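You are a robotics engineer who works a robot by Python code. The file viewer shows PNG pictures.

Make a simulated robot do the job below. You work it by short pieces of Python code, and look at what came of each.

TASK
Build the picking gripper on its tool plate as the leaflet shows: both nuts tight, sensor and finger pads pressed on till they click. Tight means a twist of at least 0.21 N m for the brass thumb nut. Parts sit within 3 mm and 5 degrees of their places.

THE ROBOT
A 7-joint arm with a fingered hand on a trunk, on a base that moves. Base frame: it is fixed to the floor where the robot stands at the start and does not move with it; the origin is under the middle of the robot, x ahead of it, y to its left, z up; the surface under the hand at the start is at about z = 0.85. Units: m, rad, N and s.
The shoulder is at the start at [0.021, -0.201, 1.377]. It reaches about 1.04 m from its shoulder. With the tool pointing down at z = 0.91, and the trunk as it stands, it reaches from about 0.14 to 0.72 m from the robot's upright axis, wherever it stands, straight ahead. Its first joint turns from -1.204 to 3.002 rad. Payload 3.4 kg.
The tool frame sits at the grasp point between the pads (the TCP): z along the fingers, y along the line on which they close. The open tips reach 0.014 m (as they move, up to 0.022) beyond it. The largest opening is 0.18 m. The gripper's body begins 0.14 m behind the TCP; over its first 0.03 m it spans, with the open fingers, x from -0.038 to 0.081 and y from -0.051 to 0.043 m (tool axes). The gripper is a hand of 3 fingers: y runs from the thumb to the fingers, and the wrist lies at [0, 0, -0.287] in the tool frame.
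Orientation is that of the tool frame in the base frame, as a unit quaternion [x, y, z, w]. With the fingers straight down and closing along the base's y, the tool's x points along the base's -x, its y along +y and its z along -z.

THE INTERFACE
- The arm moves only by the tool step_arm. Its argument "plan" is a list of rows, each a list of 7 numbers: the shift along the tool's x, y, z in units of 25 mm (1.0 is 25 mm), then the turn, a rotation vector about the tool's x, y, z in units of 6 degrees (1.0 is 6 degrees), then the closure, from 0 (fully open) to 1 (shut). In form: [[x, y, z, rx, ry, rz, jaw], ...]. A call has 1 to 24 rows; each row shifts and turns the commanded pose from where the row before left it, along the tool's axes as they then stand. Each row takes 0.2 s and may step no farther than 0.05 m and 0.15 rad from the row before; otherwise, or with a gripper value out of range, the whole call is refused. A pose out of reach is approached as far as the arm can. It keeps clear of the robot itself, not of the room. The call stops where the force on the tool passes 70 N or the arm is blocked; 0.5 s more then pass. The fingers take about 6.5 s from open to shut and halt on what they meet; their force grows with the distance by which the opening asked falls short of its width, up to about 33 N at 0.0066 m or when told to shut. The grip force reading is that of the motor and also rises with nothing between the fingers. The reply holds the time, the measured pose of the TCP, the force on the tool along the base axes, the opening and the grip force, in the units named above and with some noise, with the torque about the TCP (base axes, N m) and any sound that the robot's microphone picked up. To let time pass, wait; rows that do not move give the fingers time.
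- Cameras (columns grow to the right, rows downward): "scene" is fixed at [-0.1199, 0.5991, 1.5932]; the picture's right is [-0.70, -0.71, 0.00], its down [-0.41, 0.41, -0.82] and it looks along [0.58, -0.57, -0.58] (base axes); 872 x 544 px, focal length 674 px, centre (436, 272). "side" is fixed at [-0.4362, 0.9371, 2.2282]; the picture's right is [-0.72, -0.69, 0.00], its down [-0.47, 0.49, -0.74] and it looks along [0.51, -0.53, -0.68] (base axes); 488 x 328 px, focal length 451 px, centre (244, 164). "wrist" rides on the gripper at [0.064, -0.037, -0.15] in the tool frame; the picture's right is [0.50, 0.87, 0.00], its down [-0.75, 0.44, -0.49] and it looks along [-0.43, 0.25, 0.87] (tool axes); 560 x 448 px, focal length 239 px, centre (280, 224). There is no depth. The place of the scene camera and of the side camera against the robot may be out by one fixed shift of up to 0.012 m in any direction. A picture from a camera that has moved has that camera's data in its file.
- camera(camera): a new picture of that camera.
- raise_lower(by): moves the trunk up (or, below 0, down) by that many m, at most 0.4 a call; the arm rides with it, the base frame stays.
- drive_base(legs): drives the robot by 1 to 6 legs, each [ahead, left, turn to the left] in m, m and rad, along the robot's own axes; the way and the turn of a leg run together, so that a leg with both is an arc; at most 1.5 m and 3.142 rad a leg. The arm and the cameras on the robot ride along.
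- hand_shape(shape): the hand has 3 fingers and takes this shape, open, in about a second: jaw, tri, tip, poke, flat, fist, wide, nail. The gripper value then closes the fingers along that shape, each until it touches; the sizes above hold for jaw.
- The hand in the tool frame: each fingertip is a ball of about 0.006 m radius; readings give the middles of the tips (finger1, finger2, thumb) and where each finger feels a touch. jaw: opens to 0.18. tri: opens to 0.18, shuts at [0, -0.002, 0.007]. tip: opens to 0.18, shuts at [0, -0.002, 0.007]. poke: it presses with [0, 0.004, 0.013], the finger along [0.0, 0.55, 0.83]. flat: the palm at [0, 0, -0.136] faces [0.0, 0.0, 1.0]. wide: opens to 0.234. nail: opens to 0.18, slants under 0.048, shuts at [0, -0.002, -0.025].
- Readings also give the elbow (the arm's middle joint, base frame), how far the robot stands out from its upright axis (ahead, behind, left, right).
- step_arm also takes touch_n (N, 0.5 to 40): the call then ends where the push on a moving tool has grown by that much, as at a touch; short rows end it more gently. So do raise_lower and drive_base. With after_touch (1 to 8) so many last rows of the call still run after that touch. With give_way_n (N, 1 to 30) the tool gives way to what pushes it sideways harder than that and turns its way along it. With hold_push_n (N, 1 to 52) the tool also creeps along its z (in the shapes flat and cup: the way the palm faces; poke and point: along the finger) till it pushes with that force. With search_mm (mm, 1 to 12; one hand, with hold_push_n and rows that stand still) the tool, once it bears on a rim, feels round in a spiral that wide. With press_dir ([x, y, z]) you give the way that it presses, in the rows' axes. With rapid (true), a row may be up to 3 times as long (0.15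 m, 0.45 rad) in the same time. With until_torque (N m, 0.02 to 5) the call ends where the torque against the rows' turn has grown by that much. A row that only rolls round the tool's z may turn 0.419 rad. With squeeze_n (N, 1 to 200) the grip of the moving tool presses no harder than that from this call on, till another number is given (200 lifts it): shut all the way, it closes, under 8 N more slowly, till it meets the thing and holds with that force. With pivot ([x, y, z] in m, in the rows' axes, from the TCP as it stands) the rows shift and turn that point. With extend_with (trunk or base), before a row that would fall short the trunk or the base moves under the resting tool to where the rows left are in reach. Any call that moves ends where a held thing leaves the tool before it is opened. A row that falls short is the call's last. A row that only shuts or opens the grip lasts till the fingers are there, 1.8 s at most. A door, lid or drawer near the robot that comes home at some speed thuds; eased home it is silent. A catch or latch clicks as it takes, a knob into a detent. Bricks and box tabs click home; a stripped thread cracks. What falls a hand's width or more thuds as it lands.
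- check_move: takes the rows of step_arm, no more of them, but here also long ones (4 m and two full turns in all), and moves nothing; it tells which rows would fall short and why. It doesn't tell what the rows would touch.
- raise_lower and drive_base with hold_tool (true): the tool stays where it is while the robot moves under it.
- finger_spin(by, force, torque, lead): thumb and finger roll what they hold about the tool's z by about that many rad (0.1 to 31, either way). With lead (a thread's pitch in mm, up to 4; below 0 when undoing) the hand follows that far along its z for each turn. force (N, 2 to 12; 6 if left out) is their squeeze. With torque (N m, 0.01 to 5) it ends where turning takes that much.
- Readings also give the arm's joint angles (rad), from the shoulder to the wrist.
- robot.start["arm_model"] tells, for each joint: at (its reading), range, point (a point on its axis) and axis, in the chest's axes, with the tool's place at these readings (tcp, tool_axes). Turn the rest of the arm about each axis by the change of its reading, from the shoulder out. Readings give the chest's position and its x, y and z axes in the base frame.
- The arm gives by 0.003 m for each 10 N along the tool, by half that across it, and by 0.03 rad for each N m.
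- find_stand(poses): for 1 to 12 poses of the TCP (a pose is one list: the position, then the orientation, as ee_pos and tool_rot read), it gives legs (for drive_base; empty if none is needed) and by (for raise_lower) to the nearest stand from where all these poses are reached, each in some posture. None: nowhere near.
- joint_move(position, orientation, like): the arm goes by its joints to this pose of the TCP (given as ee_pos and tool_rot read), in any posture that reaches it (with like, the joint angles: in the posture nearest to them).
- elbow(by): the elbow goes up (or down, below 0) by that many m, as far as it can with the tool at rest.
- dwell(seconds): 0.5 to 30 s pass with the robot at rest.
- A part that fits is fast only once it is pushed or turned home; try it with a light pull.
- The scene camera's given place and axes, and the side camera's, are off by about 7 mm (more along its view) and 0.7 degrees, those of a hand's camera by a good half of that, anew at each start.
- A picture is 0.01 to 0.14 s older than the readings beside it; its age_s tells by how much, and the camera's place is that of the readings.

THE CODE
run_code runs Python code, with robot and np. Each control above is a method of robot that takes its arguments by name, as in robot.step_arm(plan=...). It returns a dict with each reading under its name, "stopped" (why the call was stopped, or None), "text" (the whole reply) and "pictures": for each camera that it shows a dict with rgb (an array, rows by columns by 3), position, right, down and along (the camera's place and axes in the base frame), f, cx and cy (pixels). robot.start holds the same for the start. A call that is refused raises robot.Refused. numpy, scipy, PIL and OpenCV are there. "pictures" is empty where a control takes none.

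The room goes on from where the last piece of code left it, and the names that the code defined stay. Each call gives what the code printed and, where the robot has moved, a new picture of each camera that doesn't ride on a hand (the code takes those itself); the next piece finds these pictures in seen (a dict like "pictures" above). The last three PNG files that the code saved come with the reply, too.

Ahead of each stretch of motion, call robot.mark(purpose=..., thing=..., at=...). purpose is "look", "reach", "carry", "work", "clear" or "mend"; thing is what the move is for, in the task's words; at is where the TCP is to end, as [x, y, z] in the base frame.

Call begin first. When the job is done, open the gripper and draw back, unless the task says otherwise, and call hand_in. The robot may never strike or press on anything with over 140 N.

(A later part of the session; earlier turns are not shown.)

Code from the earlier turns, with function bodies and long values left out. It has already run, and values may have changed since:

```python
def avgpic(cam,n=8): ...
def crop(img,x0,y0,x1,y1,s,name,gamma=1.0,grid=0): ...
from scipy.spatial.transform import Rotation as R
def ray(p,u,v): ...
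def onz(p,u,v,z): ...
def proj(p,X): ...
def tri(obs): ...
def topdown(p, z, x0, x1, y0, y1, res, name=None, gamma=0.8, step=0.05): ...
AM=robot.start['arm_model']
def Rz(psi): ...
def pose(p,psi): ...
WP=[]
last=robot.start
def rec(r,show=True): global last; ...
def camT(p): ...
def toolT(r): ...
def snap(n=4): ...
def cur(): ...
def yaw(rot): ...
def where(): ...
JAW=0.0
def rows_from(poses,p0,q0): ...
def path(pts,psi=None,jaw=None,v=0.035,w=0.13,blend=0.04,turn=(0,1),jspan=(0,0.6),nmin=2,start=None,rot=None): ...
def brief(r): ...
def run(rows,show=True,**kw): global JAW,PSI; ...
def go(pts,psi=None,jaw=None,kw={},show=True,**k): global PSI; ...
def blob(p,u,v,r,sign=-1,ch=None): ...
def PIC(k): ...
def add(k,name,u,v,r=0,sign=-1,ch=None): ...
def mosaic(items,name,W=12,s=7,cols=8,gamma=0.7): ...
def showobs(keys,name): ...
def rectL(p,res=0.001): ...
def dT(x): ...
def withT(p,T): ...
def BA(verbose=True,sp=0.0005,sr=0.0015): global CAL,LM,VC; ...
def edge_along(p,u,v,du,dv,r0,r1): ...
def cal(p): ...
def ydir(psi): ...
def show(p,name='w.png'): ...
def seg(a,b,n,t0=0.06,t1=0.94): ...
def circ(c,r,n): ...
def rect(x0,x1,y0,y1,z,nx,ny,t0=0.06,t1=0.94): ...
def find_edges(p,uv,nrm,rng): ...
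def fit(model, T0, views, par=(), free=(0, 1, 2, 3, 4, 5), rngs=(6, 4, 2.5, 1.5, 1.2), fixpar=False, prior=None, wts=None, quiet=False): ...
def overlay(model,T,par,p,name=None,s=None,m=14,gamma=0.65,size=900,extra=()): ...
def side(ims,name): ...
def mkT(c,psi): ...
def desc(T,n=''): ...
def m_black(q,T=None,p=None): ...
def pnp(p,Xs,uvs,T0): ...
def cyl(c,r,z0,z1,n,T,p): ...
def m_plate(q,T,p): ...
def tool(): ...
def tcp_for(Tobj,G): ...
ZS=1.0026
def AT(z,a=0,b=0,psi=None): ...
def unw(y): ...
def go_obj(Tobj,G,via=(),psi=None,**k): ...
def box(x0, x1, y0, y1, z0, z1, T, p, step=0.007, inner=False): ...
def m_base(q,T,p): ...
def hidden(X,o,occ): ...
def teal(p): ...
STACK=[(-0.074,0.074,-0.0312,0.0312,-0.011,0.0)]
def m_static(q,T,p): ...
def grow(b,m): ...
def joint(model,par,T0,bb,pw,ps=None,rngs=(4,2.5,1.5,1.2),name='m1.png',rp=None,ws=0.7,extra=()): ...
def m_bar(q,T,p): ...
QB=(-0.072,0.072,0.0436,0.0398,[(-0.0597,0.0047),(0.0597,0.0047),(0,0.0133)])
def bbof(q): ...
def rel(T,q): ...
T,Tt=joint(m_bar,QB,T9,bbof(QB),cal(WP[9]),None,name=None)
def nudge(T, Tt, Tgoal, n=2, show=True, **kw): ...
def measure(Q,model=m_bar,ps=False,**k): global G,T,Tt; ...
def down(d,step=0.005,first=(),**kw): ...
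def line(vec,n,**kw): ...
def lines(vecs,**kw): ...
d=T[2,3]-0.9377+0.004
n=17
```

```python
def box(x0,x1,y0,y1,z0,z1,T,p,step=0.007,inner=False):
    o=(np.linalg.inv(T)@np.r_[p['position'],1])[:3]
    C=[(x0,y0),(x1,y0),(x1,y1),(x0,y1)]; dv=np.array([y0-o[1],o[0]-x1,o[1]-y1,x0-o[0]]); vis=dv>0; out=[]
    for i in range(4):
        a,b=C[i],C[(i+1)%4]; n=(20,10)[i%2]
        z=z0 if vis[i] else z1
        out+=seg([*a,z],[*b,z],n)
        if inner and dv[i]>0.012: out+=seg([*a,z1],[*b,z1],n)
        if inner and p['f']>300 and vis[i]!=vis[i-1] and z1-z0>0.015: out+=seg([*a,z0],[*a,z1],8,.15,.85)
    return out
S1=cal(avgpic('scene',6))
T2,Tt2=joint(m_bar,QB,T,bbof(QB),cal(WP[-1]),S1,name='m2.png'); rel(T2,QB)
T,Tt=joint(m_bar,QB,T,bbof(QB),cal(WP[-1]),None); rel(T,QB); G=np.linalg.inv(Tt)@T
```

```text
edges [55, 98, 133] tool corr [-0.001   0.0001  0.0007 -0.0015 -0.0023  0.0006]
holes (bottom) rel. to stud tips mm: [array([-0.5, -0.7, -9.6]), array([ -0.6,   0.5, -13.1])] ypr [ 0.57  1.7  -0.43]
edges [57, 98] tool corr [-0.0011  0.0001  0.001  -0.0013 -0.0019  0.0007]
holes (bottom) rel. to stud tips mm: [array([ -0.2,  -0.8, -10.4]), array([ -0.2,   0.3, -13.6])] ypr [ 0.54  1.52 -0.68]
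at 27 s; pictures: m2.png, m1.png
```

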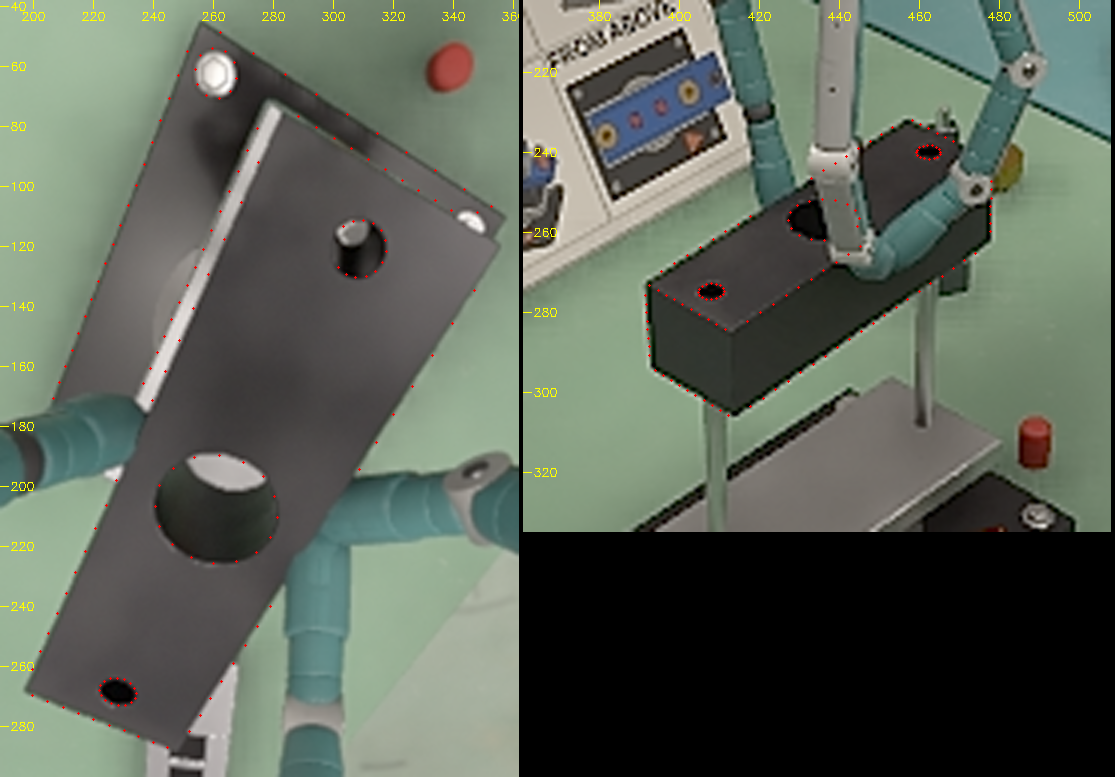

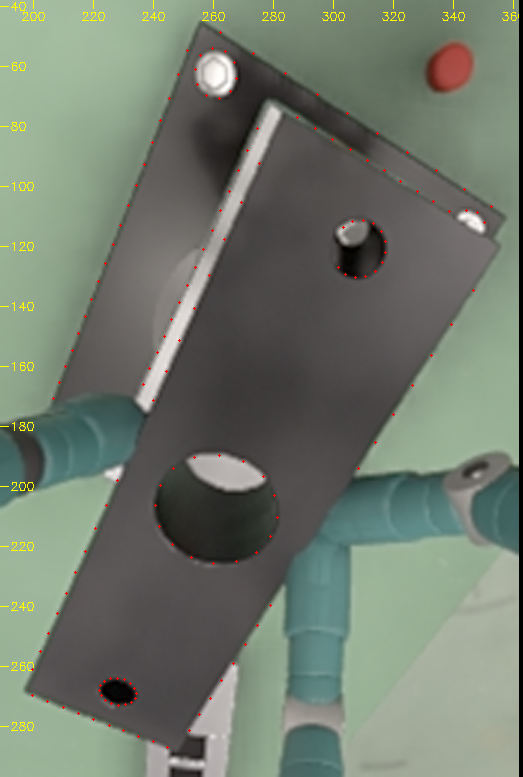

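```python
def feed(T,Tt,goals,show=True,**kw):
    ps=[]
    for Tg in goals:
        Te=Tg@np.linalg.inv(T)@Tt; ps.append((Te[:3,3],R.from_matrix(Te[:3,:3]),JAW))
    return run(rows_from(ps,Tt[:3,3],R.from_matrix(Tt[:3,:3])),show,**kw)
z=T[2,3]
feed(T,Tt,[AT(z,0.0004),AT(z,0.0004)]+[AT(z-0.001*i,0.0004+0.00003*i) for i in range(1,8)],touch_n=8); measure(QB)
```

```text
clock: 29.7 | ee_pos: [0.4539, 0.0193, 1.0196] | contact_force: [0.5, -2.3, -3.6] | wrist_torque: [-0.03, 0.03, -0.02] | opening: 0.0463 | grasp_force: 19.8 | fingertips: [[0.0077, 0.0126, 0.003], [-0.0001, 0.0124, 0.0017], [-0.0002, -0.0359, 0.0053]] | touch: [[0.0067, 0.0097, 0.0031], [-0.001, 0.0116, 0.003], [-0.0002, -0.0341, 0.0056]] | joint angles: [-0.785, 2.391, 0.75, 2.187, -1.244, 1.042, 1.415] | elbow: [0.4244, -0.3114, 1.4621] | joints allow a turn about the tool's z of: [1.745, -4.363] | stopped in row 9: the force on the tool changed by as much as was asked; the commanded pose now lies on the row's line, as far along as the tool got
WP 15 cam in tool [ 0.0637 -0.0362 -0.1511] [-0.4654 -0.2699  1.022 ]
edges [70, 101] tool corr [ 0.0005  0.0002  0.0006 -0.0012  0.0005  0.0005]
holes (bottom) rel. to stud tips mm: [array([  1. ,   0.1, -13.5]), array([  1. ,   0.4, -13. ])] ypr [ 0.15 -0.27  0.5 ]
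at 30 s; pictures: scene, side, m1.png
```

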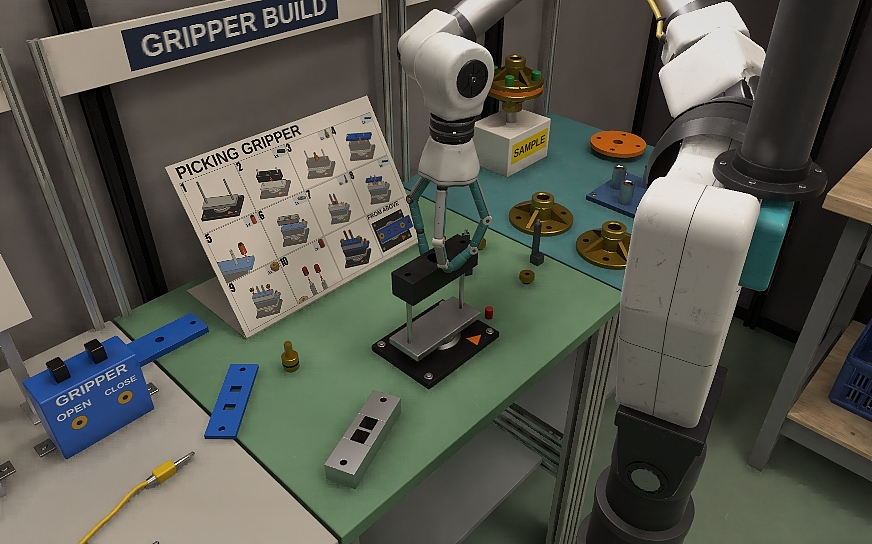

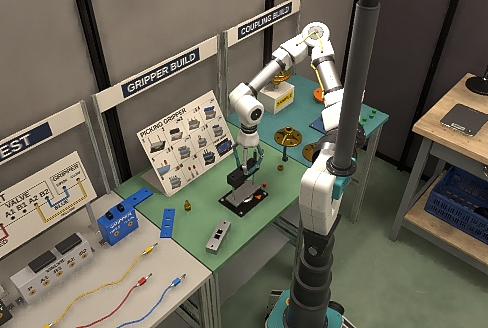

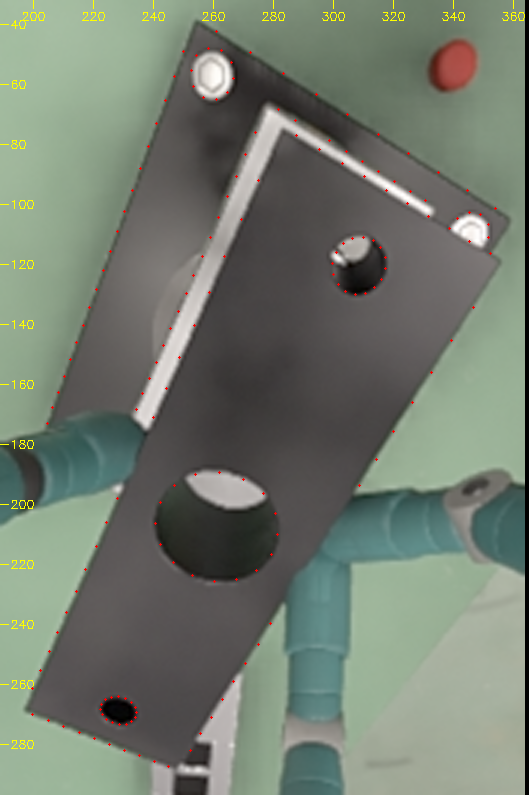

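```python
lines([[0.0001,-0.0005,-0.0001],[0.0001,-0.0004,-0.0001],[0,-0.0003,-0.0001],[0,-0.0002,-0.0002],[0,0,-0.0005]]+[[0,0,-0.001]]*5,touch_n=8); measure(QB,name=None)
```

```text
clock: 32.2 | ee_pos: [0.4553, 0.0177, 1.0116] | contact_force: [-0.3, 1.9, -5.9] | wrist_torque: [0.01, 0.06, 0.04] | opening: 0.046 | grasp_force: 20.1 | fingertips: [[0.0062, 0.0127, 0.0016], [-0.0026, 0.0137, 0.0017], [-0.0002, -0.0359, 0.0053]] | touch: [[0.0061, 0.0109, 0.0034], [-0.001, 0.0112, 0.0031], [0.0003, -0.0343, 0.0056]] | joint angles: [-0.796, 2.388, 0.738, 2.189, -1.258, 1.031, 1.412] | elbow: [0.4279, -0.3114, 1.4614] | joints allow a turn about the tool's z of: [1.745, -4.363]
WP 16 cam in tool [ 0.066  -0.0365 -0.1507] [-0.4655 -0.2709  1.0231]
edges [59, 99] tool corr [-0.0014  0.0005  0.0005 -0.0014  0.0005 -0.0003]
holes (bottom) rel. to stud tips mm: [array([ -0.3,  -0.5, -22.4]), array([ -0.3,  -0.7, -21.5])] ypr [-0.12 -0.41  0.96]
at 32 s; pictures: scene, side
```

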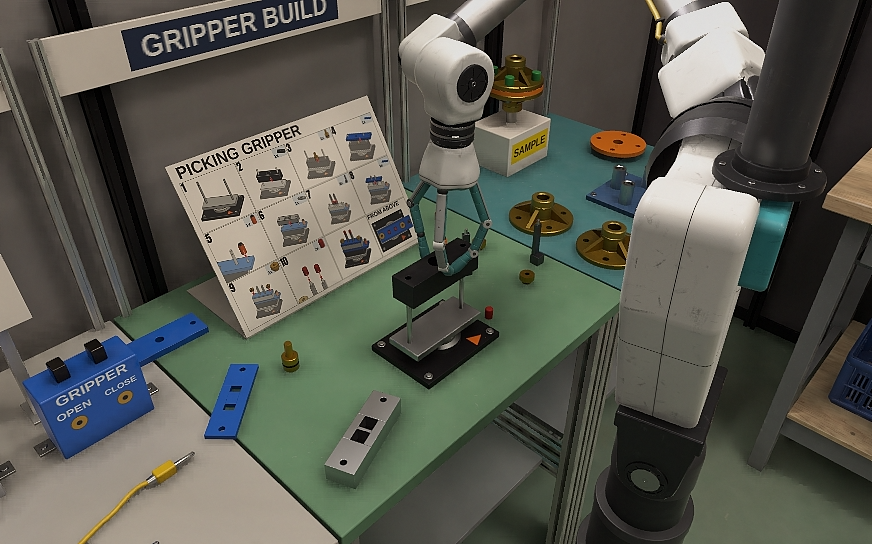

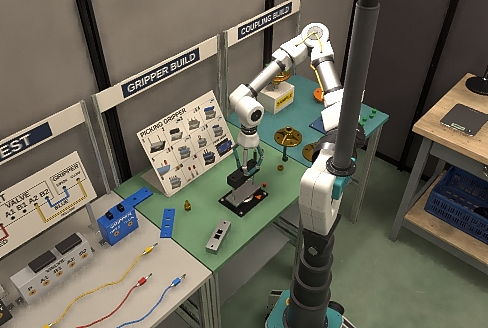

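```python
robot.mark(purpose='carry',thing='black cylinder block',at=[0.454,0.018,0.929])
z=T[2,3]; zs=list(np.linspace(z,0.942,16)[1:])+[0.940,0.938,0.9365,0.935]
feed(T,Tt,[AT(a,0.0002) for a in zs],touch_n=10,give_way_n=2); measure(QB); desc(T)
```

```text
clock: 36.4 | ee_pos: [0.4552, 0.0184, 0.9285] | contact_force: [-0.4, 0.1, -3.3] | wrist_torque: [-0.04, 0.05, -0.01] | opening: 0.046 | grasp_force: 19.6 | fingertips: [[0.008, 0.0138, 0.0017], [-0.001, 0.0142, 0.0019], [-0.0002, -0.0359, 0.0053]] | touch: [[0.0072, 0.0109, 0.0028], [-0.0015, 0.0113, 0.0029], [0.0, -0.0342, 0.0061]] | joint angles: [-0.944, 2.485, 0.658, 2.176, -1.452, 0.862, 1.55] | elbow: [0.4615, -0.2707, 1.4322] | joints allow a turn about the tool's z of: [1.396, -4.538]
WP 17 cam in tool [ 0.0645 -0.0369 -0.151 ] [-0.4664 -0.2698  1.0226]
edges [83, 91] tool corr [ 0.0007  0.001   0.0001 -0.0006  0.0008  0.0001]
holes (bottom) rel. to stud tips mm: [array([  -0.4,   -0.9, -104.6]), array([  -0.4,   -0.6, -103.5])] ypr [ 0.17 -0.52 -0.3 ]
 pos [0.4668 0.0175 0.9383] yaw,pitch,roll [91.79 -0.52 -0.3 ]
at 36 s; pictures: scene, side, m1.png
```

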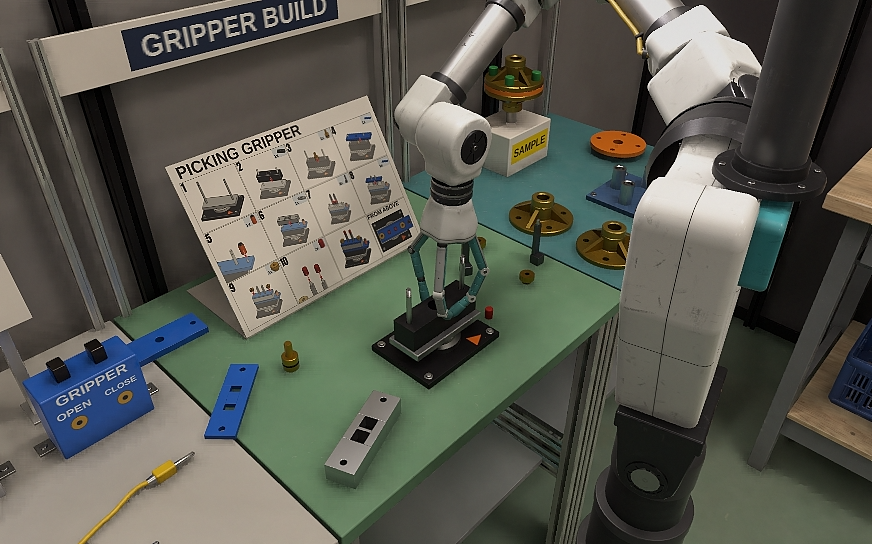

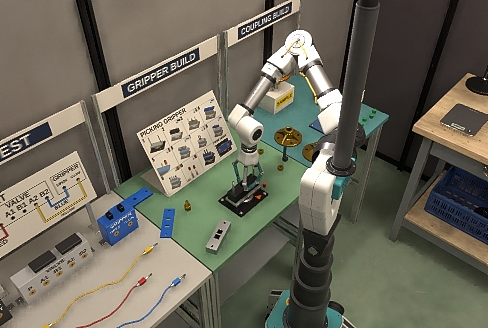

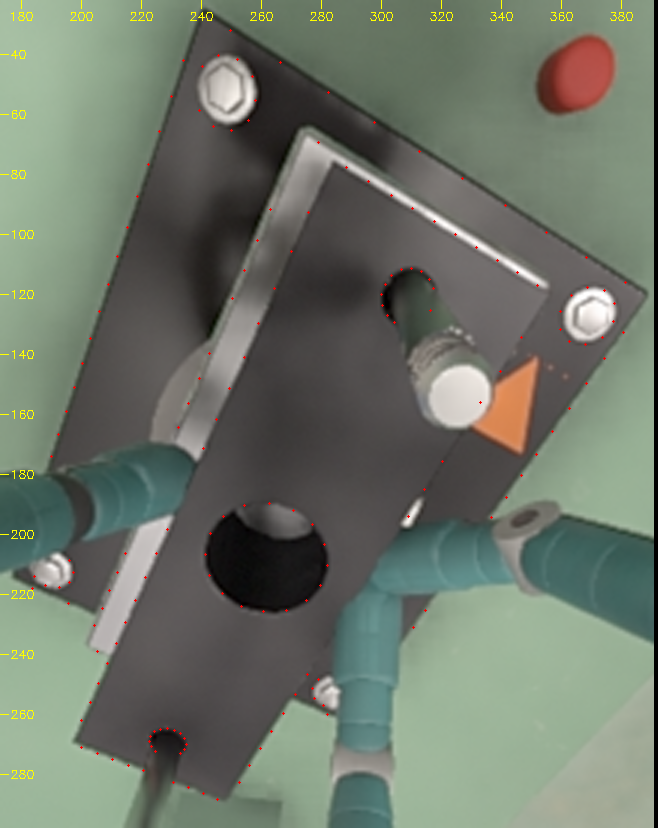

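```python
add(17,'sR',326,154,10,1); add(17,'k2',248.7,52,10,1); add(17,'k1',369.3,126.6,8.5,1)
BA(False,sp=0.0008,sr=0.0017); print(CAL['W'],LM['sR'],AT(ZS,-0.0597)[:3,3])
def arc(c,r,n,T,p,near):
    o=(np.linalg.inv(T)@np.r_[p['position'],1])[:2]-np.array(c[:2]); a0=np.arctan2(o[1],o[0])+(0 if near else np.pi)
    return [np.r_[c[0]+r*np.cos(a),c[1]+r*np.sin(a),c[2],-np.sin(a),np.cos(a),0] for a in a0+np.linspace(-1.2,1.2,n)]
def m_piston(q,T,p):
    rb,hb,rr,H=q
    return cyl([0,0],rb,0.002,hb-0.002,6,T,p)+cyl([0,0],rr,hb+0.004,H-0.002,8,T,p)+arc([0,0,0.0005],rb,9,T,p,True)+arc([0,0,H],rr,7,T,p,False)+arc([0,0,hb],rb,7,T,p,True)
X=tri([(VC['S'],287.6,343.5),(VC[8],177,249.5)])[0]; print(X)
vs=[VC['S'],VC[8],VC[3],VC[5]]
TPi,qpi=fit(m_piston,mkT([X[0],X[1],0.8575],0),vs,[0.0125,0.024,0.0055,X[2]-0.8575],free=(0,1),rngs=(2.5,1.5,1.2)); desc(TPi)
side([overlay(m_piston,TPi,qpi,p,size=480,m=8) for p in vs],'m1.png')
```

```text
[-0.0008 -0.0007  0.0009 -0.0038  0.0064  0.003 ] [ 0.4679 -0.0416  1.0025] [ 0.468  -0.0415  1.0026]
[0.5876 0.2199 0.9074]
fit: n 199 med 0.21 par [0.0126 0.0243 0.0058 0.0501]
 pos [0.5877 0.2202 0.8575] yaw,pitch,roll [0. 0. 0.]
at 36 s; pictures: m1.png
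```

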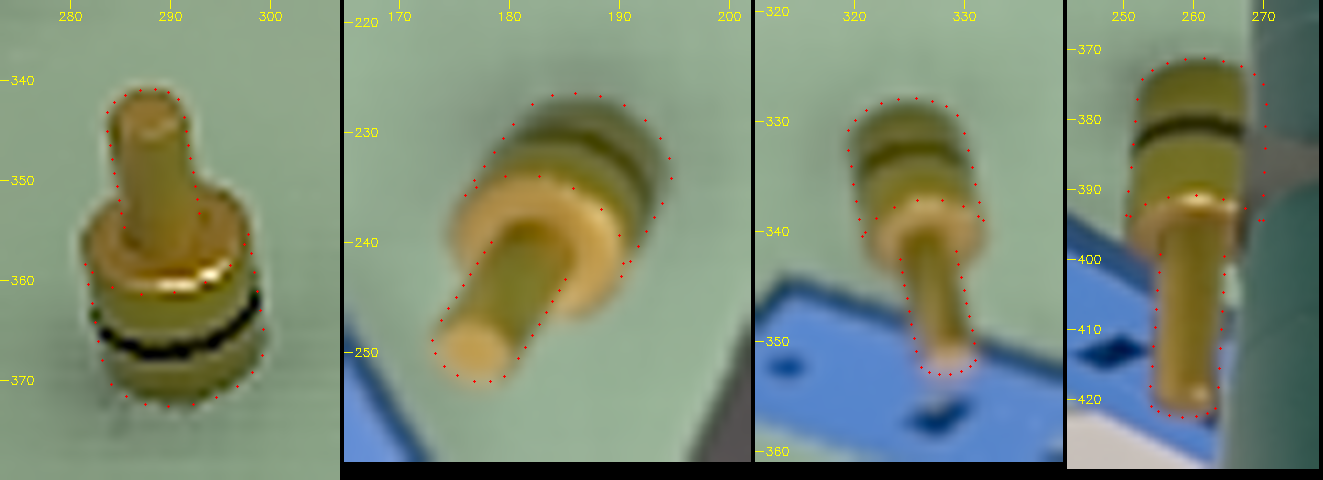

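```python
STACK.append((-0.072,0.072,-0.0218,0.0218,0,0.0398))
def setjaw(j,n=1,**kw): return run([[0,0,0,0,0,0,j]]*n,**kw)
robot.mark(purpose='clear',thing='black cylinder block',at=[0.457,0.018,1.04])
setjaw(0.6)
p0,_=cur(); h=np.array([0.5877,0.2202,0.945])
rows=path([[p0[0],p0[1],1.05],[h[0],h[1],1.04],h],92,0.8,blend=[0.03,0.07],jspan=(0.25,1))
print(len(rows),robot.check_move(plan=rows)['text'])
```

```text
clock: 38.1 | ee_pos: [0.4547, 0.0176, 0.9273] | contact_force: [0.0, -0.3, -0.1] | mean force: [-0.14, 0.43, -0.26] | wrist_torque: [0.02, 0.02, 0.0] | opening: 0.0721 | grasp_force: 0.0 | fingertips: [[0.0357, 0.021, 0.0074], [-0.0362, 0.0207, 0.0077], [0.0006, -0.0433, 0.0066]] | joint angles: [-0.946, 2.487, 0.656, 2.176, -1.459, 0.859, 1.555] | elbow: [0.4595, -0.2717, 1.4363] | joints allow a turn about the tool's z of: [1.396, -4.538]
15 would fall short: row 9, 10, 11, 12, 13, 14 (row 9: joint 1, 2 at its end (1 is at the shoulder); short by 0.02 m and 0.0 rad; another posture of the arm reaches the last pose; with extend_with the robot looks for a place from which the rows are in reach)
fingertips at the last pose, as now bent (base frame): [[0.568, 0.186, 0.937], [0.566, 0.258, 0.937], [0.631, 0.224, 0.938]]
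at 38 s; pictures: scene, side
```

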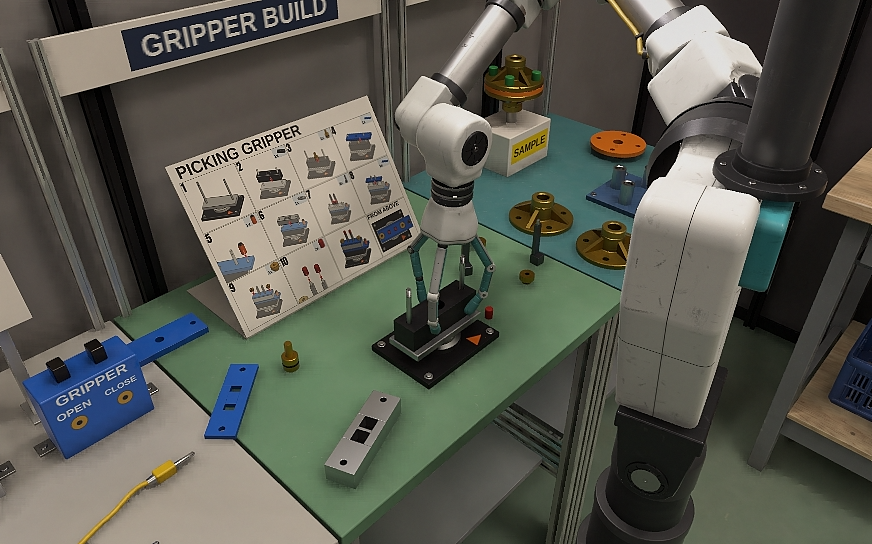

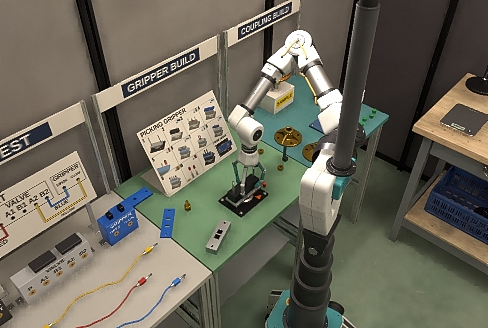

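```python
AQ=np.array(AM['at']); AP=np.array(AM['point']); AX=np.array(AM['axis']); AX/=np.linalg.norm(AX,axis=1)[:,None]; RG=np.array(AM['range'])
def rotm(a,t):
    K=np.array([[0,-a[2],a[1]],[a[2],0,-a[0]],[-a[1],a[0],0]]); return np.eye(3)+np.sin(t)*K+(1-np.cos(t))*K@K
def FK(q):
    Rr=np.eye(3); t=np.zeros(3); pts=[]; ax=[]
    for i in range(7):
        pts.append(Rr@AP[i]+t); ax.append(Rr@AX[i]); Ri=rotm(AX[i],q[i]-AQ[i]); t=t+Rr@(AP[i]-Ri@AP[i]); Rr=Rr@Ri
    return Rr@np.array(AM['tcp'])+t,Rr@np.array(AM['tool_axes']).T,np.array(pts),np.array(ax)
def chest(x=None,y=None,h=None,dz=0):
    c=np.array(last['chest position']); A=np.array(last['chest axes']).T; b=last['robot x, y, heading']
    if x is None: return c,A
    Rd=rotm([0,0,1],np.radians(h)-b[2]); return Rd@(c-[b[0],b[1],0])+[x,y,dz],Rd@A
def IK(p,psi,ch,q0):
    c,A=ch; pt=A.T@(np.array(p)-c); Rt=A.T@Rz(psi).as_matrix(); q=np.array(q0,float)
    for it in range(80):
        P,Rr,pts,ax=FK(q); e=np.r_[pt-P,0.3*R.from_matrix(Rt@Rr.T).as_rotvec()]
        J=np.vstack([np.cross(ax,P-pts).T,0.3*ax.T]); Ji=J.T@np.linalg.inv(J@J.T+1e-4*np.eye(6))
        g=0.15*(np.exp(-(q-RG[:,0])/0.15)-np.exp(-(RG[:,1]-q)/0.15)); g[6]=0
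        dq=Ji@e+(np.eye(7)-Ji@J)@g*(it<70); q=q+dq*min(1,0.3/np.abs(dq).max()); q[:6]=np.clip(q[:6],RG[:6,0],RG[:6,1])
    return q,np.linalg.norm(e),A@pts[3]+c,np.minimum(q-RG[:,0],RG[:,1]-q)[:6].min()
c,A=chest(); print(A@FK(last['joint angles'])[0]+c,last['ee_pos'],last['robot x, y, heading'],c)
TG=dict(asmlo=([.46,.018,.945],92),asmhi=([.46,.018,1.1],92),piston=([.588,.22,.905],92),long=([.785,.357,.872],272),sens=([.65,-.183,.885],92),grey=([.385,.235,.882],113),cover=([.588,.323,.87],135),f2=([.5,-.286,.93],92),n2=([.47,-.223,.875],92),pad1=([.745,-.265,.875],92),pad2=([.455,-.1,.875],92))
qc=np.array(last['joint angles'])
for nm,ch,q0 in [('A alt',chest(),[1.4,0.4,-1.5,1.8,-1.5,1.5,1.0]),('B',chest(.08,.14,45),qc),('C',chest(.04,.14,55),qc),('D',chest(0.0,.16,65),qc),('E',chest(-0.02,.14,60),qc)]:
    print(nm,ch[1]@AP[1]+ch[0])
    for k,(p,ps) in TG.items():
        q,e,el,m=IK(p,ps,ch,q0); print('  ',k,q.round(2),'err %.3f margin %.2f'%(e,m),el.round(2))
```

```text
[0.4513 0.0248 0.9303] [0.4547, 0.0176, 0.9273] [0.0596, 0.0461, 0.277] [0.0685 0.05   1.2764]
A alt [ 0.1374 -0.1302  1.277 ]
   asmlo [ 1.55  0.92 -1.65  2.13 -1.65  1.49  1.45] err 0.000 margin 0.39 [ 0.46 -0.34  1.26]
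   asmhi [ 1.94  0.91 -1.67  2.09 -1.3   1.61  1.41] err 0.000 margin 0.39 [ 0.45 -0.34  1.36]
   piston [ 1.5   0.34 -1.64  1.35 -1.64  1.45  1.25] err 0.000 margin 0.56 [ 0.52 -0.13  1.24]
   long [ 1.44 -0.4  -1.57  0.03 -1.47  1.36 -3.33] err 0.303 margin 0.00 [0.42 0.13 1.22]
   sens [ 1.37  1.19 -1.55  1.56 -1.65  1.38  0.61] err 0.000 margin 0.62 [ 0.39 -0.42  1.24]
   grey [ 1.47  0.25 -1.72  1.82 -1.73  1.43  1.46] err 0.000 margin 0.58 [ 0.52 -0.09  1.23]
   cover [ 1.43  0.05 -1.63  1.   -1.67  1.42  0.44] err 0.000 margin 0.46 [ 0.5  -0.02  1.21]
   f2 [ 1.35  1.69 -1.51  2.   -1.62  1.39  0.54] err 0.000 margin 0.52 [ 0.23 -0.51  1.28]
   n2 [ 1.28  1.58 -1.59  2.11 -1.74  1.28  0.79] err 0.000 margin 0.40 [ 0.26 -0.49  1.27]
   pad1 [ 1.36  1.09 -1.53  1.09 -1.59  1.38  0.24] err 0.000 margin 0.63 [ 0.42 -0.39  1.23]
   pad2 [ 1.34  1.27 -1.63  2.19 -1.81  1.37  1.18] err 0.000 margin 0.32 [ 0.37 -0.44  1.24]
B [0.2338 0.0239 1.277 ]
   asmlo [ 0.42  2.16 -0.93  2.5  -1.58  0.87  1.3 ] err 0.000 margin 0.01 [ 0.43 -0.25  1.46]
   asmhi [-1.    1.24  1.54  2.45 -1.29  2.01  1.35] err 0.002 margin 0.00 [ 0.44 -0.3   1.23]
   piston [-0.82  2.17  0.35  1.95 -1.37  0.91  1.41] err 0.000 margin 0.33 [ 0.59 -0.07  1.41]
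   long [-1.15  2.57  0.32  1.07 -0.61  0.91 -2.42] err 0.056 margin 0.00 [0.6  0.1  1.38]
   sens [ 0.46  2.12 -1.41  1.77 -1.02  0.68  0.17] err 0.000 margin 0.45 [ 0.43 -0.27  1.44]
   grey [-1.07  2.46  0.64  2.36 -1.74  0.88  1.94] err 0.000 margin 0.09 [0.6  0.06 1.4 ]
   cover [-1.07  2.45  0.5   1.74 -1.23  0.81  0.7 ] err 0.000 margin 0.09 [0.6  0.06 1.39]
   f2 [ 0.6   2.49 -1.86  2.   -0.85  0.53 -0.29] err 0.000 margin 0.08 [ 0.3  -0.28  1.51]
   n2 [-0.45  2.35 -1.33  2.14 -2.01 -0.33  1.38] err 0.000 margin 0.22 [ 0.53 -0.1   1.49]
   pad1 [ 0.5   1.94 -1.45  1.31 -0.83  0.86 -0.16] err 0.000 margin 0.62 [ 0.46 -0.27  1.38]
   pad2 [-0.02  2.3  -1.22  2.37 -1.79  0.23  1.2 ] err 0.000 margin 0.14 [ 0.46 -0.18  1.51]
C [0.2116 0.0523 1.277 ]
   asmlo [ 0.64  2.31 -1.3   2.43 -1.51  0.81  1.1 ] err 0.000 margin 0.08 [ 0.38 -0.23  1.48]
   asmhi [-1.15  0.99  1.75  2.38 -1.34  2.01  1.19] err 0.028 margin 0.00 [ 0.39 -0.29  1.21]
   piston [-0.52  1.81  0.16  1.93 -1.51  1.13  1.34] err 0.000 margin 0.59 [ 0.56 -0.1   1.34]
   long [-1.15  2.44  0.11  1.05 -0.46  0.89 -2.55] err 0.004 margin 0.00 [0.58 0.14 1.36]
   sens [ 0.65  2.19 -1.71  1.67 -0.89  0.68  0.02] err 0.000 margin 0.38 [ 0.41 -0.24  1.43]
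   grey [-0.88  2.21  0.38  2.38 -1.75  0.87  1.83] err 0.000 margin 0.13 [0.58 0.05 1.4 ]
   cover [-0.92  2.25  0.29  1.74 -1.21  0.8   0.61] err 0.000 margin 0.23 [0.58 0.06 1.4 ]
   f2 [ 0.56  2.51 -2.07  1.94 -0.48  0.46 -0.63] err 0.000 margin 0.05 [ 0.32 -0.23  1.52]
   n2 [-0.33  2.26 -1.56  2.04 -2.11 -0.4   1.5 ] err 0.000 margin 0.31 [ 0.51 -0.07  1.48]
   pad1 [ 0.76  2.   -1.82  1.17 -0.68  0.88 -0.3 ] err 0.000 margin 0.57 [ 0.45 -0.23  1.37]
   pad2 [-0.24  2.35 -1.32  2.29 -1.95 -0.09  1.47] err 0.000 margin 0.22 [ 0.49 -0.06  1.52]
D [0.1842 0.1035 1.277 ]
   asmlo [ 0.65  2.52 -1.6   2.33 -1.33  0.63  0.76] err 0.000 margin 0.05 [ 0.33 -0.16  1.51]
   asmhi [-1.15  0.71  1.88  2.27 -1.41  2.01  0.94] err 0.074 margin 0.00 [ 0.32 -0.24  1.18]
   piston [ 0.16  1.99 -0.79  1.91 -1.3   0.87  1.13] err 0.000 margin 0.58 [ 0.51 -0.05  1.41]
   long [-1.05  2.19 -0.02  1.03 -0.49  0.91 -2.63] err 0.000 margin 0.10 [0.56 0.16 1.36]
   sens [ 0.85  2.27 -2.    1.5  -0.74  0.73 -0.19] err 0.000 margin 0.30 [ 0.39 -0.19  1.42]
   grey [-0.2   1.9  -0.35  2.41 -1.79  0.94  1.62] err 0.000 margin 0.10 [ 0.54 -0.01  1.38]
   cover [-0.61  1.79  0.15  1.74 -1.46  1.05  0.57] err 0.000 margin 0.54 [0.56 0.01 1.33]
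   f2 [-0.32  2.09 -1.97  1.67 -2.15 -0.85  1.61] err 0.000 margin 0.47 [ 0.52 -0.01  1.44]
   n2 [-0.07  2.16 -1.91  1.88 -2.27 -0.49  1.65] err 0.000 margin 0.41 [ 0.49 -0.04  1.47]
   pad1 [ 1.17  2.06 -2.21  0.89 -0.66  1.02 -0.43] err 0.000 margin 0.36 [ 0.44 -0.19  1.33]
   pad2 [-0.15  2.29 -1.6   2.16 -2.15 -0.24  1.66] err 0.000 margin 0.28 [0.48 0.01 1.5 ]
E [0.1586 0.0676 1.277 ]
   asmlo [ 0.69  2.35 -1.4   2.28 -1.38  0.79  0.91] err 0.000 margin 0.21 [ 0.34 -0.21  1.48]
   asmhi [-1.15  0.92  1.77  2.23 -1.44  2.01  1.02] err 0.046 margin 0.00 [ 0.34 -0.27  1.2 ]
   piston [-0.46  1.42  0.38  1.79 -1.72  1.49  1.16] err 0.000 margin 0.51 [ 0.49 -0.12  1.22]
   long [-1.15  2.42 -0.11  0.86 -0.12  0.96 -2.79] err 0.054 margin 0.00 [0.52 0.18 1.36]
   sens [ 0.74  2.15 -1.8   1.47 -0.79  0.77 -0.08] err 0.000 margin 0.41 [ 0.39 -0.21  1.41]
   grey [-0.59  1.9   0.12  2.3  -1.72  1.01  1.53] err 0.000 margin 0.21 [ 0.52 -0.03  1.36]
   cover [-0.85  2.1   0.2   1.62 -1.17  0.85  0.44] err 0.000 margin 0.30 [0.53 0.05 1.38]
   f2 [ 0.63  2.48 -2.11  1.78 -0.46  0.56 -0.6 ] err 0.000 margin 0.09 [ 0.29 -0.22  1.5 ]
   n2 [-0.46  2.2  -1.55  1.89 -2.11 -0.55  1.63] err 0.000 margin 0.37 [ 0.49 -0.02  1.46]
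   pad1 [ 0.89  1.91 -2.02  0.89 -0.53  0.99 -0.42] err 0.000 margin 0.55 [ 0.44 -0.2   1.33]
   pad2 [-0.47  2.36 -1.29  2.14 -2.02 -0.32  1.68] err 0.000 margin 0.21 [0.47 0.03 1.5 ]
at 38 s; pictures: none, as the robot has not moved
```

```python
ch=chest(); c,A=ch
qa=IK([.455,.018,1.08],92,ch,[-0.75,2.39,0.8,2.18,-1.15,1.2,1.38])[0]
for tgt in ([.588,.22,1.03],[.5,.1,1.08]):
    qb_=IK(tgt,92,ch,[1.7,0.34,-1.64,1.35,-1.5,1.5,1.25])[0]; print(qa,qb_)
    for s in np.linspace(0,1,9):
        P,Rr,pts,_=FK(qa+(qb_-qa)*s); print(round(s,2),(A@P+c).round(3),(A@Rr)[:,2].round(2),(A@pts[3]+c).round(2))
import inspect
print(robot.joint_move.__doc__)
```

```text
[-0.7827  2.3279  0.9097  2.1316 -1.1626  1.2728  1.3172] [ 1.7708  0.3452 -1.7395  1.3759 -1.3846  1.4963  1.2429]
0.0 [0.455 0.018 1.08 ] [-0.  0. -1.] [ 0.42 -0.33  1.46]
0.12 [ 0.535 -0.086  1.11 ] [ 0.09  0.06 -0.99] [ 0.34 -0.41  1.44]
0.25 [ 0.566 -0.163  1.103] [ 0.11  0.2  -0.97] [ 0.28 -0.47  1.38]
0.38 [ 0.58  -0.174  1.063] [ 0.09  0.38 -0.92] [ 0.27 -0.49  1.29]
0.5 [ 0.591 -0.111  1.019] [-0.    0.54 -0.84] [ 0.31 -0.47  1.2 ]
0.62 [ 0.593 -0.001  0.999] [-0.14  0.59 -0.79] [ 0.38 -0.41  1.16]
0.75 [0.58  0.113 1.001] [-0.25  0.51 -0.82] [ 0.45 -0.32  1.17]
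0.88 [0.567 0.192 1.01 ] [-0.23  0.29 -0.93] [ 0.51 -0.22  1.24]
1.0 [0.588 0.22  1.03 ] [-0.  0. -1.] [ 0.52 -0.13  1.34]
[-0.7827  2.3279  0.9097  2.1316 -1.1626  1.2728  1.3172] [ 1.9167  0.6738 -1.7399  1.8737 -1.3196  1.5285  1.4066]
0.0 [0.455 0.018 1.08 ] [-0.  0. -1.] [ 0.42 -0.33  1.46]
0.12 [ 0.51  -0.079  1.11 ] [ 0.08  0.02 -1.  ] [ 0.34 -0.4   1.46]
0.25 [ 0.525 -0.143  1.114] [ 0.1   0.13 -0.99] [ 0.28 -0.46  1.41]
0.38 [ 0.526 -0.151  1.094] [ 0.08  0.29 -0.95] [ 0.26 -0.49  1.33]
0.5 [ 0.525 -0.106  1.072] [ 0.01  0.44 -0.9 ] [ 0.28 -0.49  1.26]
0.62 [ 0.518 -0.029  1.065] [-0.09  0.5  -0.86] [ 0.34 -0.45  1.22]
0.75 [0.502 0.048 1.069] [-0.17  0.45 -0.88] [ 0.41 -0.39  1.22]
0.88 [0.488 0.096 1.073] [-0.16  0.27 -0.95] [ 0.47 -0.33  1.28]
1.0 [0.5  0.1  1.08] [-0.  0. -1.] [ 0.49 -0.26  1.37]
None
at 38 s; pictures: none, as the robot has not moved
```

```python
robot.mark(purpose='clear',thing='black cylinder block',at=[0.457,0.018,1.085])
go([[0.456,0.018,1.085]],91,0.8,jspan=(0.25,1)); p=snap(); show(p,'w1.png')
robot.mark(purpose='reach',thing='brass piston',at=[0.5877,0.2202,0.908])
tgt=[0.575,0.2,1.07]; ql=IK(tgt,92,chest(),[1.7,0.34,-1.64,1.35,-1.5,1.5,1.25])[0]; print(ql)
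try:
    r=rec(robot.joint_move(position=tgt,orientation=Rz(92).as_quat().tolist(),like=ql.tolist()),False); brief(r); PSI=92; where(); p=snap(); show(p,'w2.png')
except robot.Refused as e: print('refused',e)
```

```text
clock: 40.0 | ee_pos: [0.4573, 0.0198, 1.0833] | contact_force: [-0.8, -1.0, -0.6] | wrist_torque: [0.0, 0.02, -0.02] | opening: 0.0345 | grasp_force: 0.1 | fingertips: [[0.0215, 0.0118, 0.0077], [-0.0206, 0.012, 0.0079], [0.0, -0.0236, 0.007]] | joint angles: [-0.675, 2.417, 0.789, 2.128, -1.08, 1.182, 1.299] | elbow: [0.4039, -0.3089, 1.4934] | joints allow a turn about the tool's z of: [1.745, -4.363]
TCP [0.4565 0.0194 1.084 ] yaw 91.05 z axis [ 0.0013  0.002  -1.    ]
WP 18 cam in tool [ 0.0647 -0.0364 -0.1505] [-0.4682 -0.2699  1.023 ]
[ 1.8524  0.3947 -1.7473  1.4516 -1.3235  1.5246  1.2632]
refused it found no way there; nothing moved
at 40 s; pictures: scene, side, w1.png
```

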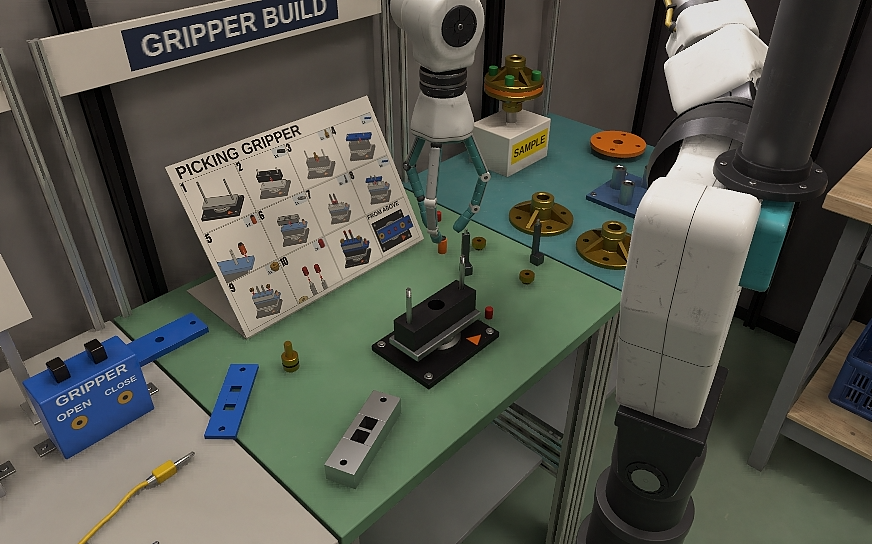

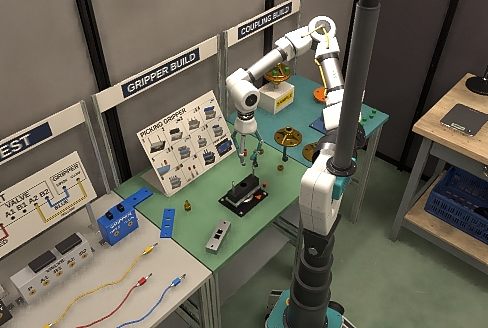

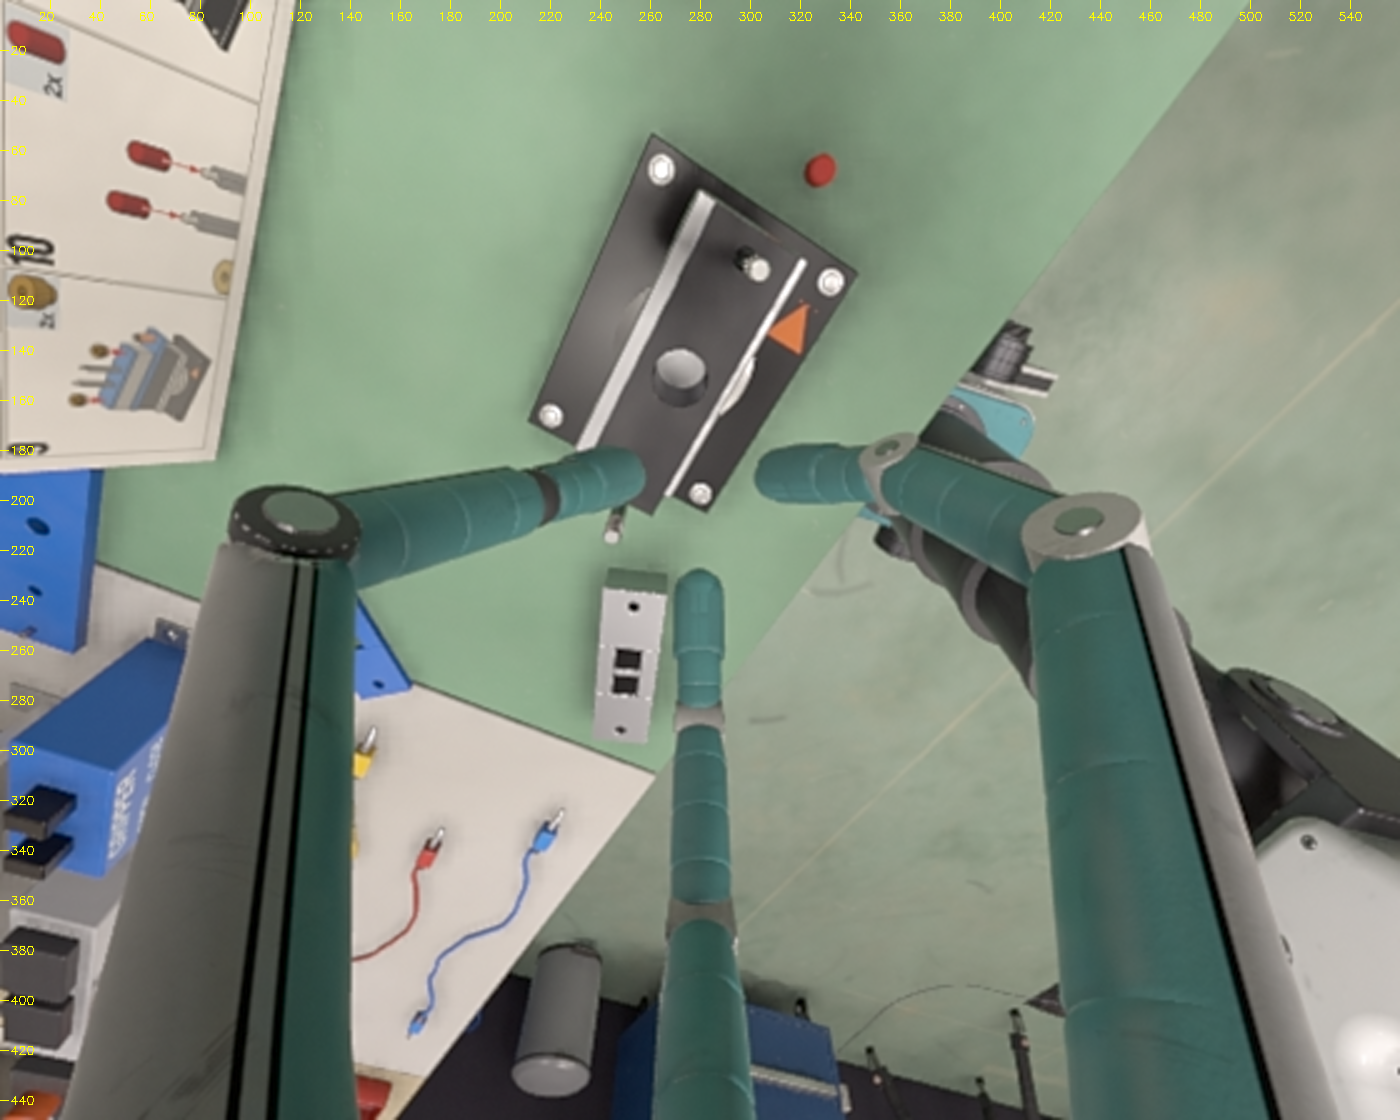

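```python
ch=chest(); c,A=ch; qa=np.array(last['joint angles']); Pa=A@FK(qa)[0]+c
def swing(qb_):
    Ps=np.array([A@FK(qa+(qb_-qa)*s)[0]+c for s in np.linspace(0,1,30)]); d=Ps[-1]-Ps[0]
    t=np.clip((Ps-Ps[0])@d/(d@d+1e-9),0,1); return np.linalg.norm(Ps-Ps[0]-t[:,None]*d,axis=1).max(),Ps[:,2].min(),Ps[:,0].max()
for tgt in ([.575,.2,1.07],[.54,.14,1.07],[.52,.1,1.08],[.55,.05,1.08],[.49,.05,1.085],[.46,.02,1.085]):
    for q1 in (1.7,2.1):
        ql=IK(tgt,92,ch,[q1,0.5,-1.64-(q1-1.7)*1.3,1.6,-1.5,1.5,1.25])[0]; print(tgt,ql.round(2),np.round(swing(ql),3))
```

```text
[0.575, 0.2, 1.07] [ 1.85  0.39 -1.75  1.45 -1.32  1.52  1.26] [0.234 1.041 0.592]
[0.575, 0.2, 1.07] [ 1.96  0.37 -1.92  1.46 -1.2   1.41  1.23] [0.223 1.051 0.588]
[0.54, 0.14, 1.07] [ 1.88  0.56 -1.75  1.69 -1.33  1.52  1.34] [0.215 1.055 0.558]
[0.54, 0.14, 1.07] [ 2.01  0.54 -1.93  1.7  -1.23  1.4   1.3 ] [0.206 1.064 0.557]
[0.52, 0.1, 1.08] [ 1.91  0.67 -1.75  1.82 -1.32  1.53  1.35] [0.206 1.067 0.539]
[0.52, 0.1, 1.08] [ 2.06  0.64 -1.94  1.82 -1.23  1.41  1.32] [0.199 1.074 0.539]
[0.55, 0.05, 1.08] [ 1.92  0.79 -1.77  1.8  -1.34  1.55  1.22] [0.217 1.06  0.55 ]
[0.55, 0.05, 1.08] [ 2.07  0.76 -1.96  1.81 -1.25  1.44  1.19] [0.21  1.065 0.55 ]
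[0.49, 0.05, 1.085] [ 1.95  0.81 -1.75  1.98 -1.32  1.55  1.38] [0.199 1.076 0.52 ]
[0.49, 0.05, 1.085] [ 2.11  0.78 -1.95  1.98 -1.24  1.43  1.34] [0.193 1.08  0.521]
[0.46, 0.02, 1.085] [ 1.96  0.9  -1.74  2.1  -1.31  1.56  1.41] [0.185 1.079 0.509]
[0.46, 0.02, 1.085] [ 2.14  0.87 -1.95  2.1  -1.25  1.44  1.38] [0.18  1.082 0.511]
at 40 s; pictures: none, as the robot has not moved
```

```python
done=False
for tgt in ([.54,.14,1.07],[.52,.1,1.08],[.49,.07,1.08],[.475,.045,1.085],[.46,.025,1.085]):
    ql=IK(tgt,92,ch,[2.1,0.5,-2.1,1.6,-1.5,1.5,1.25])[0]
    try:
        r=rec(robot.joint_move(position=tgt,orientation=Rz(92).as_quat().tolist(),like=ql.tolist()),False); brief(r); PSI=92; where(); p=snap(); show(p,'w2.png'); done=True; break
    except robot.Refused as e: print(tgt,'refused',e)
```

```text
[0.54, 0.14, 1.07] refused it found no way there; nothing moved
[0.52, 0.1, 1.08] refused it found no way there; nothing moved
[0.49, 0.07, 1.08] refused it found no way there; nothing moved
clock: 46.9 | ee_pos: [0.4755, 0.0445, 1.0844] | contact_force: [0.4, -0.2, -0.6] | wrist_torque: [-0.01, -0.03, 0.0] | opening: 0.0344 | grasp_force: 0.0 | fingertips: [[0.0215, 0.0118, 0.0077], [-0.0206, 0.012, 0.0079], [0.0, -0.0236, 0.007]] | joint angles: [2.063, 0.785, -1.871, 2.025, -1.258, 1.473, 1.405] | elbow: [0.4599, -0.3073, 1.4008]
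TCP [0.475  0.0437 1.0864] yaw 92.08 z axis [-0.0017  0.0006 -1.    ]
WP 19 cam in tool [ 0.0647 -0.0365 -0.152 ] [-0.4655 -0.2681  1.0238]
at 47 s; pictures: scene, side, w2.png
```

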